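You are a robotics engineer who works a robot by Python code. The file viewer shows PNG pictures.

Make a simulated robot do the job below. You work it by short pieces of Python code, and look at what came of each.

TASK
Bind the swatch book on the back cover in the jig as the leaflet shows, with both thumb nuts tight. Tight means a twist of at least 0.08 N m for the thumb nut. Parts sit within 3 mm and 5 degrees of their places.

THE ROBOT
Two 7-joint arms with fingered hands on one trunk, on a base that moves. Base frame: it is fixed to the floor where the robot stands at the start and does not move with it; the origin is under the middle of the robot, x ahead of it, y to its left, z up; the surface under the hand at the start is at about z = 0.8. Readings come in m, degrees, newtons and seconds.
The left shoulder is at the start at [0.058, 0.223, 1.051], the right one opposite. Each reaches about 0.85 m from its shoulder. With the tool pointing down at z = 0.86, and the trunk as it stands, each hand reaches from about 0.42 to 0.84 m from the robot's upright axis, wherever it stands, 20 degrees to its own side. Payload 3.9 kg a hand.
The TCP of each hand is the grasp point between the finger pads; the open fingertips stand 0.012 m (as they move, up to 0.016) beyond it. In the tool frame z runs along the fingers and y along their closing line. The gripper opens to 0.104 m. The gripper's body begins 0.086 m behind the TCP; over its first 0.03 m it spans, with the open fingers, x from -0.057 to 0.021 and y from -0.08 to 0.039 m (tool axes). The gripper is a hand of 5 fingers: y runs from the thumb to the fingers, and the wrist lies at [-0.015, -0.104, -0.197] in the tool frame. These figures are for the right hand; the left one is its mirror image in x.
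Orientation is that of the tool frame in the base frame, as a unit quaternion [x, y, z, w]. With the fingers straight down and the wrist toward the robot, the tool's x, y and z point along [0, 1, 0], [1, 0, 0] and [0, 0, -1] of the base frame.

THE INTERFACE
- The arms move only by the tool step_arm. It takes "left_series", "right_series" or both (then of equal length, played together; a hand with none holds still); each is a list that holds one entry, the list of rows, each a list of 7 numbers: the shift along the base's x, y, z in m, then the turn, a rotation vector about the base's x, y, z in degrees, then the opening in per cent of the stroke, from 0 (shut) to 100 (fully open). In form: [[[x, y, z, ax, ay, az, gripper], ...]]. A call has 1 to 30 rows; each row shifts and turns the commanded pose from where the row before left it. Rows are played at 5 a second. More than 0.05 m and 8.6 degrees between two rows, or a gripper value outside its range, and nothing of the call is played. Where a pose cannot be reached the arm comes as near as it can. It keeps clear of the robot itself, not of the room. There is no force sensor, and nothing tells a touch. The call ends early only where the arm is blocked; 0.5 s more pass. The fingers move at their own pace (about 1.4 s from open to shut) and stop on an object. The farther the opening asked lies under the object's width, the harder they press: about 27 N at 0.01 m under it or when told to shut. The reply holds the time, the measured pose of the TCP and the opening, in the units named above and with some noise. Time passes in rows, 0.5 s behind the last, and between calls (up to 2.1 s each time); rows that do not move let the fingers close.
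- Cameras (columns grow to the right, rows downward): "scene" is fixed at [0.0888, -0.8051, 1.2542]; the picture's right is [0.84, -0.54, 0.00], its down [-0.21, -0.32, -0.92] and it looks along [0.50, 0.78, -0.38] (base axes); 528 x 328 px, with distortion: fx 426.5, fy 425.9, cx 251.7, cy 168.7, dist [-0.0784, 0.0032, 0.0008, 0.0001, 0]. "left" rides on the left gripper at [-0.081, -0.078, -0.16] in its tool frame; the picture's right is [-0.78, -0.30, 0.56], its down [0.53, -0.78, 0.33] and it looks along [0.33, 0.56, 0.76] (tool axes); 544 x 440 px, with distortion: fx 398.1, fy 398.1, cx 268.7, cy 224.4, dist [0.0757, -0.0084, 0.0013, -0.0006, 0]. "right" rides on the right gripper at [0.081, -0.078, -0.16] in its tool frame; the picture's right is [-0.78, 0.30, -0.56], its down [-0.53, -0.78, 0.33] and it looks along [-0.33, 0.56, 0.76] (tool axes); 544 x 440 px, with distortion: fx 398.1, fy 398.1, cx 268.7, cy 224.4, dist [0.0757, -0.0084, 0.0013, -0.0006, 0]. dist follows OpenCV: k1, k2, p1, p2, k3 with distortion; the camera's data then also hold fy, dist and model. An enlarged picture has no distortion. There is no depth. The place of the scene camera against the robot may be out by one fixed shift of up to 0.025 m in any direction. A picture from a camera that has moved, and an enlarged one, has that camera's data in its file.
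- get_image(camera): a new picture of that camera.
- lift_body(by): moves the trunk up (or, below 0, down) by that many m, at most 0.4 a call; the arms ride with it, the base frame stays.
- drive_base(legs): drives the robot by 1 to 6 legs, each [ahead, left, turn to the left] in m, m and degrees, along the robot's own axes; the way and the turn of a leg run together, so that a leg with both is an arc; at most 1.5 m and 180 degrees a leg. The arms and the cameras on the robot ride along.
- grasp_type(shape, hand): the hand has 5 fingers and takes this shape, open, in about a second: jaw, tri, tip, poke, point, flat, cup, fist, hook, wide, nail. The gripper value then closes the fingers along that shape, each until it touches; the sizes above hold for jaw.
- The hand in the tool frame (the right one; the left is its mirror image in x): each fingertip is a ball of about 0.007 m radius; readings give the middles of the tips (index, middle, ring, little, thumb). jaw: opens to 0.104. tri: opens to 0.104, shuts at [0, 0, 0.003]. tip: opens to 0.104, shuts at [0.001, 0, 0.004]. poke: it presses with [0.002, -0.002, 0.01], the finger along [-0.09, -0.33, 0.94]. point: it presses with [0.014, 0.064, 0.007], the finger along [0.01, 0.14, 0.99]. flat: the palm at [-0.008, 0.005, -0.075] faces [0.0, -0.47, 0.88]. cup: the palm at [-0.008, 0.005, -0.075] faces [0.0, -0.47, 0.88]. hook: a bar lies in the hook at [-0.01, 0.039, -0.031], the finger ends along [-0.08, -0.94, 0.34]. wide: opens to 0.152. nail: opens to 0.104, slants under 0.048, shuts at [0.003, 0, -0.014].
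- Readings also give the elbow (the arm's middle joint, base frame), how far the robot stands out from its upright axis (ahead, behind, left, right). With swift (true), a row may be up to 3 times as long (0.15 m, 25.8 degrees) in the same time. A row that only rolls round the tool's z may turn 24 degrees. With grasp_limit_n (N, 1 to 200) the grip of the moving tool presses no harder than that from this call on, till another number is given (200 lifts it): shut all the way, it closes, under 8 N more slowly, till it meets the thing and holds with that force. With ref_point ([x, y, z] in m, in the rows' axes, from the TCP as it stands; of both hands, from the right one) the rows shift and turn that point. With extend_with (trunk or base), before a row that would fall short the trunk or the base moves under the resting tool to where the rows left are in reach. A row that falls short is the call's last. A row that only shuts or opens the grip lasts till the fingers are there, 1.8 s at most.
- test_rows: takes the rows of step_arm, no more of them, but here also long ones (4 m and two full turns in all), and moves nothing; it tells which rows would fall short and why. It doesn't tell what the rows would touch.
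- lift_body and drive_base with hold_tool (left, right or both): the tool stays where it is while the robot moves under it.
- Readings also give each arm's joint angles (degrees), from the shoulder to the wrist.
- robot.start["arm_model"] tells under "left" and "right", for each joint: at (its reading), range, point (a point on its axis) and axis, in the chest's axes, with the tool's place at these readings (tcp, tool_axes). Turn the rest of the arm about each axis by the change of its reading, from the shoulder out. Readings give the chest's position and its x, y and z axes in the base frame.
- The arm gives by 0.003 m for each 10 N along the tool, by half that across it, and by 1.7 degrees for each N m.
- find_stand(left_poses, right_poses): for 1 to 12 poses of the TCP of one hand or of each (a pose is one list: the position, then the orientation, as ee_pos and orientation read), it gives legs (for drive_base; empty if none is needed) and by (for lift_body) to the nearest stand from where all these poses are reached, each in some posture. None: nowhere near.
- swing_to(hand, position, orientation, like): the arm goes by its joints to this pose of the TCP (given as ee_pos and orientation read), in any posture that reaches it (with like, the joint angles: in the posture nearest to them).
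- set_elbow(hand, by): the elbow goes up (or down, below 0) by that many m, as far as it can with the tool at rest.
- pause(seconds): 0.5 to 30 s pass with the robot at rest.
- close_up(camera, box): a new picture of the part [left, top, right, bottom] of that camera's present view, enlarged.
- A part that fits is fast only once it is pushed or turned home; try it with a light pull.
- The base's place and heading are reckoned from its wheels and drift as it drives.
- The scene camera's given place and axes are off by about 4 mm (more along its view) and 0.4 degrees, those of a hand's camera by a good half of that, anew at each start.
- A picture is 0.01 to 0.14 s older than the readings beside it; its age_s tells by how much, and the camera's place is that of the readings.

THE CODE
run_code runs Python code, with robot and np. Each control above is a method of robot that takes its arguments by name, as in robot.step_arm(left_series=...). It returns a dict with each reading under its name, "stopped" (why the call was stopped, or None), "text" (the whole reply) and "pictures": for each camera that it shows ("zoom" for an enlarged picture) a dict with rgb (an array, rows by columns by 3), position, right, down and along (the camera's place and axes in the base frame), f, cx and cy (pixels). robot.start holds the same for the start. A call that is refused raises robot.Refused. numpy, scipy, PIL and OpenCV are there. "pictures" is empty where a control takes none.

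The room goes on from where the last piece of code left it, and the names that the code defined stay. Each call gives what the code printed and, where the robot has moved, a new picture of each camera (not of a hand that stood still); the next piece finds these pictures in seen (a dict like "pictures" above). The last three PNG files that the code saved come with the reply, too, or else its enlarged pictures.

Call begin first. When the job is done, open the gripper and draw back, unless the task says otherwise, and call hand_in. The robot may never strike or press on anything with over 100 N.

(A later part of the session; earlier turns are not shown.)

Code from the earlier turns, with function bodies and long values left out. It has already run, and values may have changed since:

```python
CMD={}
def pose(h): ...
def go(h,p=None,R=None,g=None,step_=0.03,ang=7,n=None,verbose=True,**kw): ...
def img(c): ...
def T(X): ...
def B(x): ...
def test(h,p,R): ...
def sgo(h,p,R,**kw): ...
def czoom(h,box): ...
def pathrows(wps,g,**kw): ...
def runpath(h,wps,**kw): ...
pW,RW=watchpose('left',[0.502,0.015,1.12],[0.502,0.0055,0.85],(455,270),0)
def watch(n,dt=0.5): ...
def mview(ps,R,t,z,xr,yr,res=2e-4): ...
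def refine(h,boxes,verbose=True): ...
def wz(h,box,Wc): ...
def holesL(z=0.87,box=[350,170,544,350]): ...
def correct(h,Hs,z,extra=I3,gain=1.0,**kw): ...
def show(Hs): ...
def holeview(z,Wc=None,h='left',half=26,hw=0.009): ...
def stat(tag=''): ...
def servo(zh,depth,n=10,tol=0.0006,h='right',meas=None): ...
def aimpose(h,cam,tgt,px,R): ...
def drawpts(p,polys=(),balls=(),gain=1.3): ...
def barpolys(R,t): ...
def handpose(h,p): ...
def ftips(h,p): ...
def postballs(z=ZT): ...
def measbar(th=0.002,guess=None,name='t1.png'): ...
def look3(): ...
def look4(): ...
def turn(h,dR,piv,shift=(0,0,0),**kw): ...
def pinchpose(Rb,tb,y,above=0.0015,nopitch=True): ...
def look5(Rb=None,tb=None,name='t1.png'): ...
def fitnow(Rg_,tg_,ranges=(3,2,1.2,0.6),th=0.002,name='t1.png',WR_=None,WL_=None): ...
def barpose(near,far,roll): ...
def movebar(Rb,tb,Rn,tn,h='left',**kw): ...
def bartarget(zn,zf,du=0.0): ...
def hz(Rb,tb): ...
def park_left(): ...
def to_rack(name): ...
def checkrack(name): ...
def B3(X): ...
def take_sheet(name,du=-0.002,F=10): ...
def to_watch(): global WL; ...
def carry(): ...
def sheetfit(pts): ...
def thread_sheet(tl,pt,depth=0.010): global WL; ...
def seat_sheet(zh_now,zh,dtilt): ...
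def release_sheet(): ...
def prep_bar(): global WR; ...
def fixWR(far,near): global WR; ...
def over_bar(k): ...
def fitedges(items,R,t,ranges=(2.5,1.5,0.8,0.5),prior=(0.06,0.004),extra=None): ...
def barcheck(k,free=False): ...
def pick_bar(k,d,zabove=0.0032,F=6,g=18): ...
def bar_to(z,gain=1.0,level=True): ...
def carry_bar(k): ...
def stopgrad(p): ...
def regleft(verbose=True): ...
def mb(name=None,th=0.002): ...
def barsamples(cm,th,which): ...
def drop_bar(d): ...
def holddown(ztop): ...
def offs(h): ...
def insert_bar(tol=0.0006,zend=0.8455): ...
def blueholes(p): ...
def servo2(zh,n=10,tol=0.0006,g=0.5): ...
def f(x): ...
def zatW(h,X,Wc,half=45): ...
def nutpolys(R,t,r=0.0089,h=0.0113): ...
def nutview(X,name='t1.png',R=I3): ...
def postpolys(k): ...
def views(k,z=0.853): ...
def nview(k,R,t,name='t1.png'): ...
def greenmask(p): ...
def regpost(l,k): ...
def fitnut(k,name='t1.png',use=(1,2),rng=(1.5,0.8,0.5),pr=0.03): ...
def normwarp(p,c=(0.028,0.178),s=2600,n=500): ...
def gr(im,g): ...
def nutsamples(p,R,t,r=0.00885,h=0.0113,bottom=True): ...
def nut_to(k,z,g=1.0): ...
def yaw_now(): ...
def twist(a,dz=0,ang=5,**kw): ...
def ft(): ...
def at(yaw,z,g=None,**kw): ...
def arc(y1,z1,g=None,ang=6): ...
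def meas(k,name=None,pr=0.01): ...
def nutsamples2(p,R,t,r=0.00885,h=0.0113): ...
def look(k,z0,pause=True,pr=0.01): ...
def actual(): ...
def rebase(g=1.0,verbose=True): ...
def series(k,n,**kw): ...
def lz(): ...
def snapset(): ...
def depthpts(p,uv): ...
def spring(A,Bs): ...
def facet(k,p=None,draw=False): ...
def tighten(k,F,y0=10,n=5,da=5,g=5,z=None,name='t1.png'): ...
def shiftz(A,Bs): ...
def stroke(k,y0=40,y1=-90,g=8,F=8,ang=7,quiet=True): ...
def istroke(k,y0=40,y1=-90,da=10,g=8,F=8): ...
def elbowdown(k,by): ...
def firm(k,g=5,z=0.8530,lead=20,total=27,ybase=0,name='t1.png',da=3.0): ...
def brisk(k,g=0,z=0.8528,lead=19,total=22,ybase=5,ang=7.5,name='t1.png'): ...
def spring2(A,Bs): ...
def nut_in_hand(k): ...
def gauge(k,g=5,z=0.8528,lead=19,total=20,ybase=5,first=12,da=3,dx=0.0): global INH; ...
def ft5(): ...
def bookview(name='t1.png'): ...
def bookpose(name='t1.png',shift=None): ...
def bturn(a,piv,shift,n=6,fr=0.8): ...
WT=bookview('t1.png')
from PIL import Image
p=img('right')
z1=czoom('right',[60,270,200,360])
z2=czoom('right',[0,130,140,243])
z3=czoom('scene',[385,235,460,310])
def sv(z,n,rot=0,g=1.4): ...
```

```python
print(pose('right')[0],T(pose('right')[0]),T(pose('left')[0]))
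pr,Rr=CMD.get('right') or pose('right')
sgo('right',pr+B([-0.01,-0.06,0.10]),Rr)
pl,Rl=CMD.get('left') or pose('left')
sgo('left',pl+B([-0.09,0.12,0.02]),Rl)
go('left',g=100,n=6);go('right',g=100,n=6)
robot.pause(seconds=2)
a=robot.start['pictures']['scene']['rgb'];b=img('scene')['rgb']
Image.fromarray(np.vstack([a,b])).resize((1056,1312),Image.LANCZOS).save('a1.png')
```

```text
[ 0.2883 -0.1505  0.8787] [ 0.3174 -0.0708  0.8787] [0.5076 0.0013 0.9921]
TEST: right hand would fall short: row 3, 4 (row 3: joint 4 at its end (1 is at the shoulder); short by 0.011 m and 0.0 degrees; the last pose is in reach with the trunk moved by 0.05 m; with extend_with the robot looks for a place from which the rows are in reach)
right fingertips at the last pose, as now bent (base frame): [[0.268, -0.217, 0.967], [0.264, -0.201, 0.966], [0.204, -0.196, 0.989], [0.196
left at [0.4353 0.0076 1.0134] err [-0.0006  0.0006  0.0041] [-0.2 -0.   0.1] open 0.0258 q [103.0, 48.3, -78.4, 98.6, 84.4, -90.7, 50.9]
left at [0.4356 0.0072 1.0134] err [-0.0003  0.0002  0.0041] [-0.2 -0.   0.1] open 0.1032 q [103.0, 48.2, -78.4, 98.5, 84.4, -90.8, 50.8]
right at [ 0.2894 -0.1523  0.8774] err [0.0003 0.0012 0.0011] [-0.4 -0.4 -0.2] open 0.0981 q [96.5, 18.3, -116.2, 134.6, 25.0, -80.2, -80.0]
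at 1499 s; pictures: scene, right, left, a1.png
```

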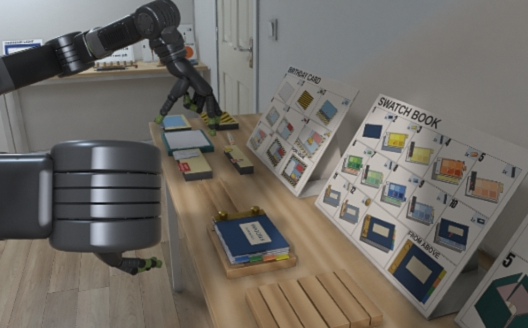

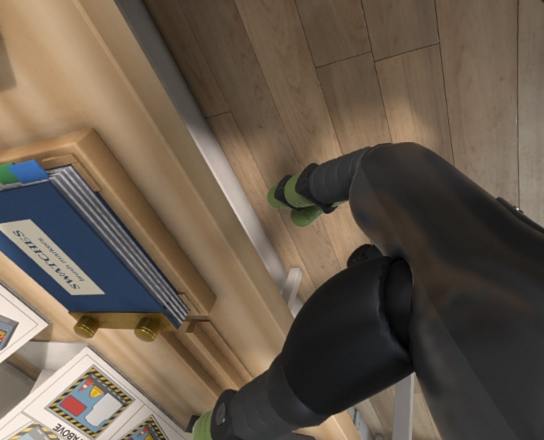

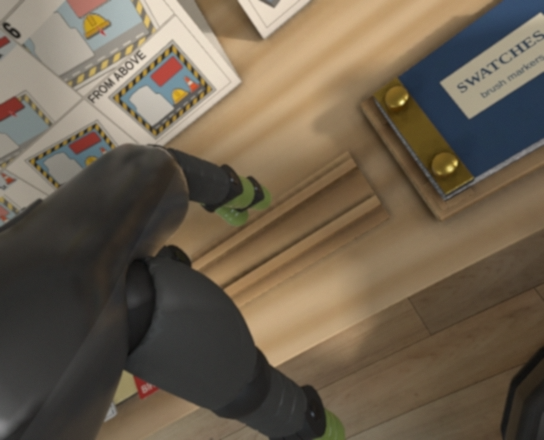

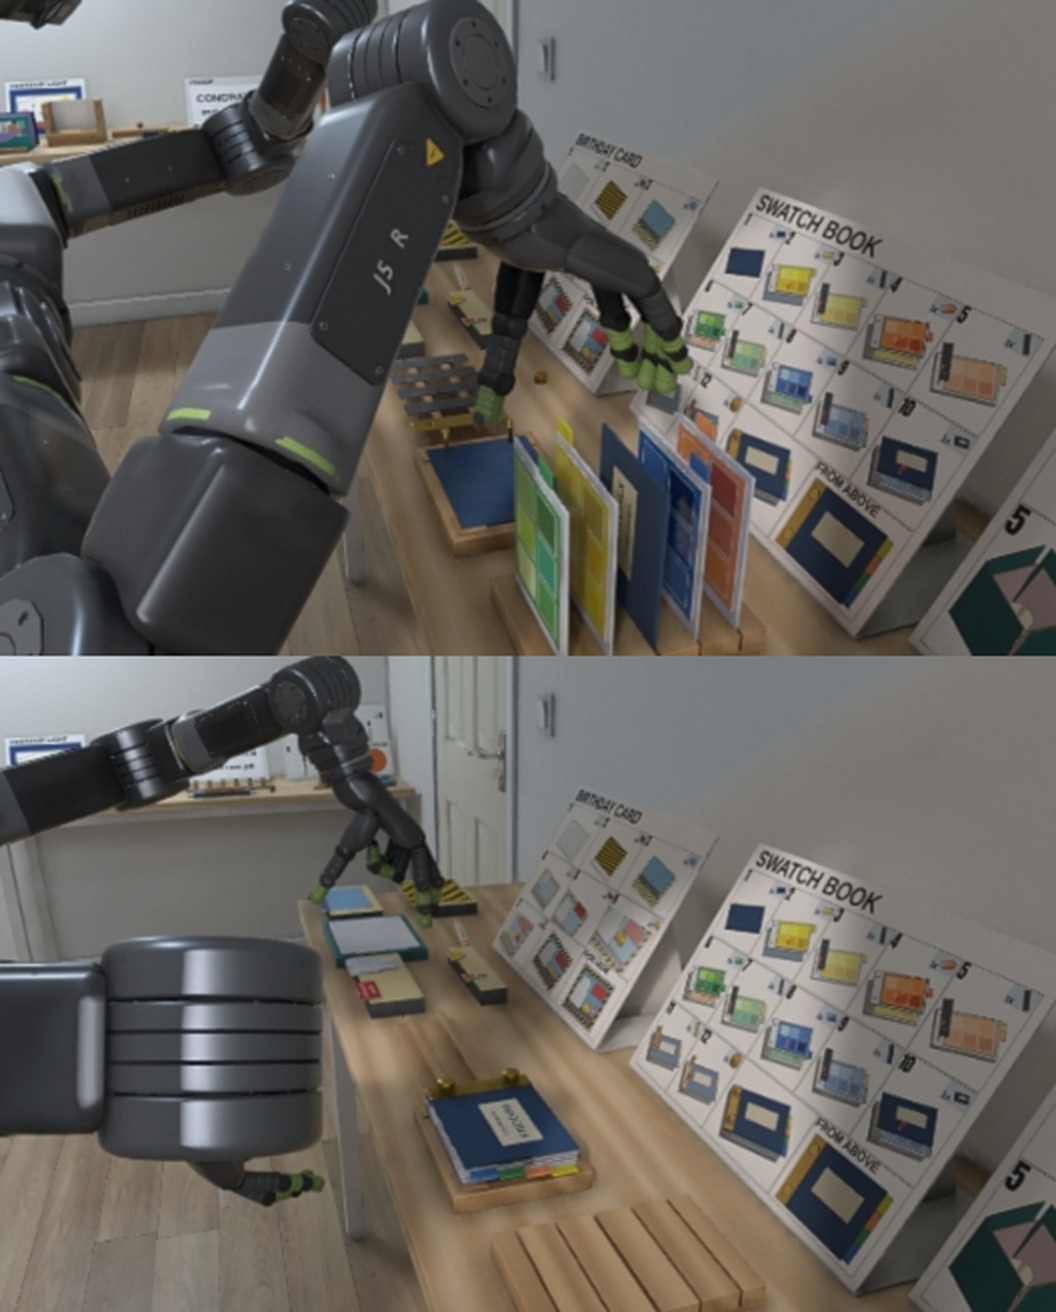

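```python
pr,Rr=CMD.get('right') or pose('right')
for d in ([0.0,-0.12,0.08],[0.02,-0.10,0.10],[0.0,-0.14,0.05],[0,-0.1,0.03]):
    if test('right',pr+B(d),Rr):
        print('going',d);go('right',pr+B(d),Rr,step_=0.02);break
robot.pause(seconds=2)
z=czoom('scene',[195,185,315,290]);sv(z,'a1.png')
print(T(pose('right')[0]),T(pose('left')[0]))
```

```text
TEST: right hand would fall short: row 3, 4, 5 (row 3: joint 4 at its end (1 is at the shoulder); short by 0.016 m and 0.0 degrees; the last pose is in reach with the trunk moved by 0.1 m; with extend_with the robot looks for a place from which the rows are in reach)
right fingertips at the last pose, as now bent (base frame): [[0.257, -0.284, 0.9], [0.253, -0.266, 0.898], [0.199, -0.257, 0.969], [0.19,
TEST: right hand would fall short: row 4, 5 (row 4: joint 4 at its end (1 is at the shoulder); short by 0.01 m and 0.0 degrees; the last pose is in reach with the trunk moved by 0.05 m; with extend_with the robot looks for a place from which the rows are in reach)
right fingertips at the last pose, as now bent (base frame): [[0.281, -0.27, 0.92], [0.278, -0.252, 0.918], [0.223, -0.243, 0.989], [0.215, -
TEST: right hand would fall short: row 3, 4, 5 (row 3: joint 4 at its end (1 is at the shoulder); short by 0.016 m and 0.0 degrees; the last pose is in reach with the trunk moved by 0.05 m; with extend_with the robot looks for a place from which the rows are in reach)
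right fingertips at the last pose, as now bent (base frame): [[0.252, -0.303, 0.87], [0.248, -0.285, 0.868], [0.194, -0.276, 0.939], [0.1
TEST: right hand would fall short: row 3, 4 (row 3: joint 4 at its end (1 is at the shoulder); short by 0.004 m and 0.0 degrees; the last pose is in reach with the trunk moved by 0.05 m; with extend_with the robot looks for a place from which the rows are in reach)
right fingertips at the last pose, as now bent (base frame): [[0.262, -0.264, 0.85], [0.258, -0.246, 0.848], [0.204, -0.237, 0.919], [0.195,
[ 0.319  -0.0722  0.8774] [0.4189 0.1197 1.0134]
at 1501 s; pictures: scene, a1.png
```

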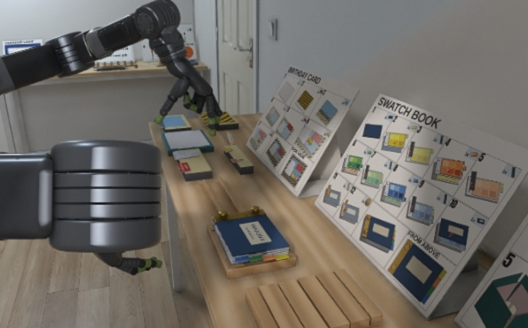

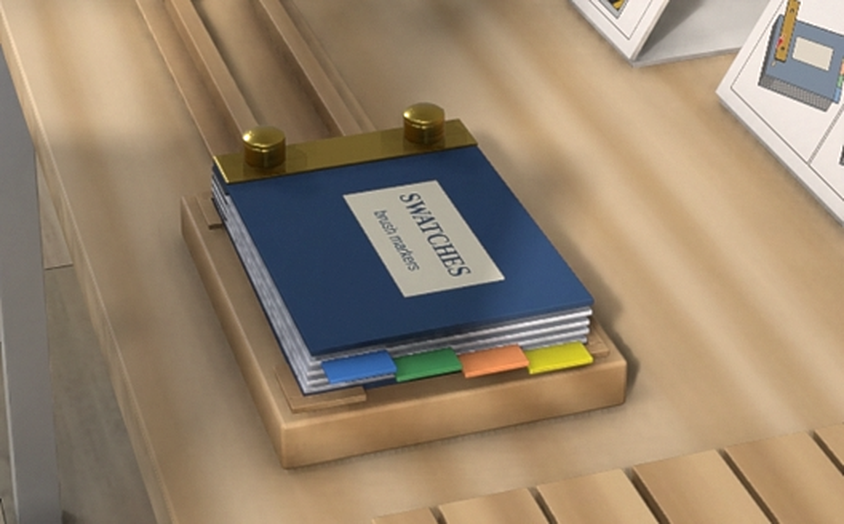

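```python
r=robot.lift_body(by=0.08);print(r['stopped'],r['text'][:700])
robot.pause(seconds=2)
z=czoom('scene',[195,185,315,290]);sv(z,'a1.png')
```

```text
None clock: 1502.4
left_ee_pos: [0.4361, 0.0084, 1.0922]
left_orientation: [0.786, 0.598, -0.117, -0.101]
left_opening: 0.1033
left_shape: tri
left_fingertips: [[-0.009, 0.0581, 0.0037], [0.0083, 0.0588, 0.0041], [0.0251, -0.0069, -0.0542], [0.0356, -0.0085, -0.0619], [-0.0002, -0.0591, 0.0028]]
left_joint angles: [81.7, 40.3, -53.3, 93.7, 70.4, -104.4, 44.9]
left_elbow: [0.2703, 0.2739, 1.1606]
right_ee_pos: [0.2888, -0.1541, 0.9575]
right_orientation: [0.606, -0.44, 0.431, -0.504]
right_opening: 0.0981
right_shape: tri
right_fingertips: [[0.0095, 0.0587, 0.0035], [-0.0093, 0.0588, 0.0045], [-0.0255, -0.0065, -0.0554], [-0.0359, -0.0079, -0.0611], [-0.0006, -0.0586, 0.0003]]
right_joint angles:
at 1504 s; pictures: scene, right, left, a1.png
```

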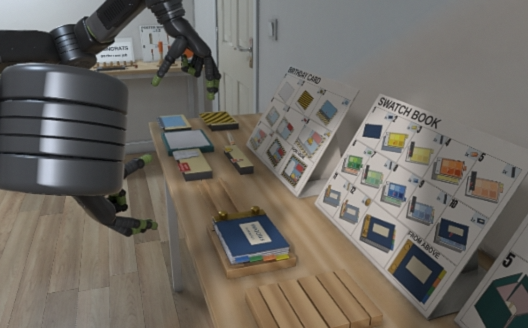

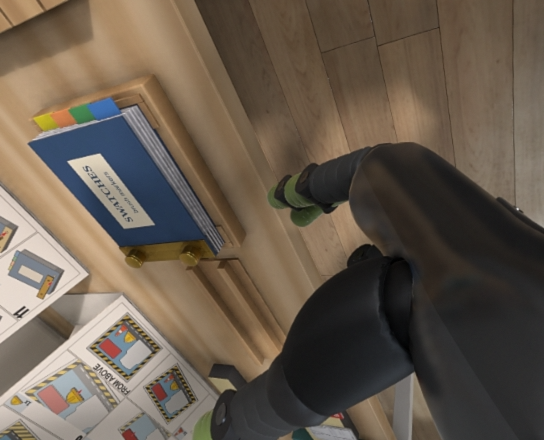

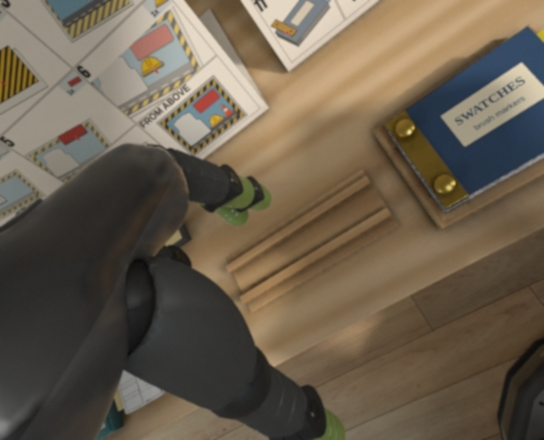

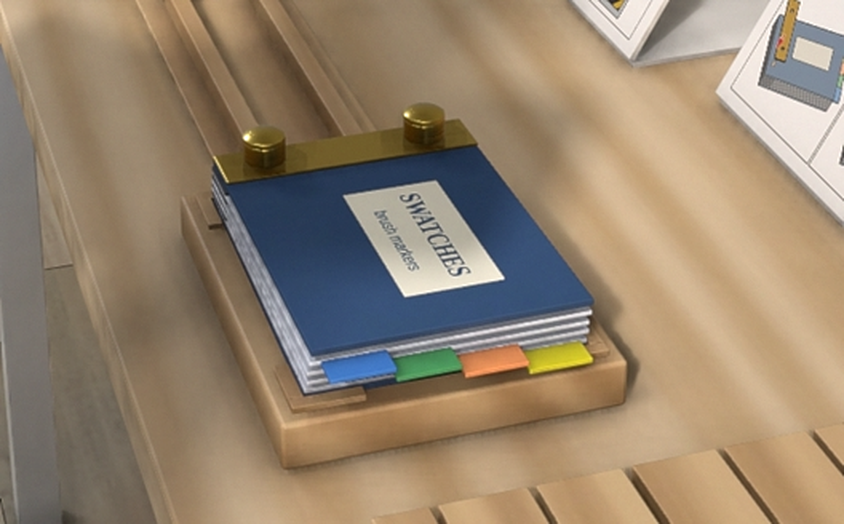

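Request:
hand_in()

```text
Handed in.
```

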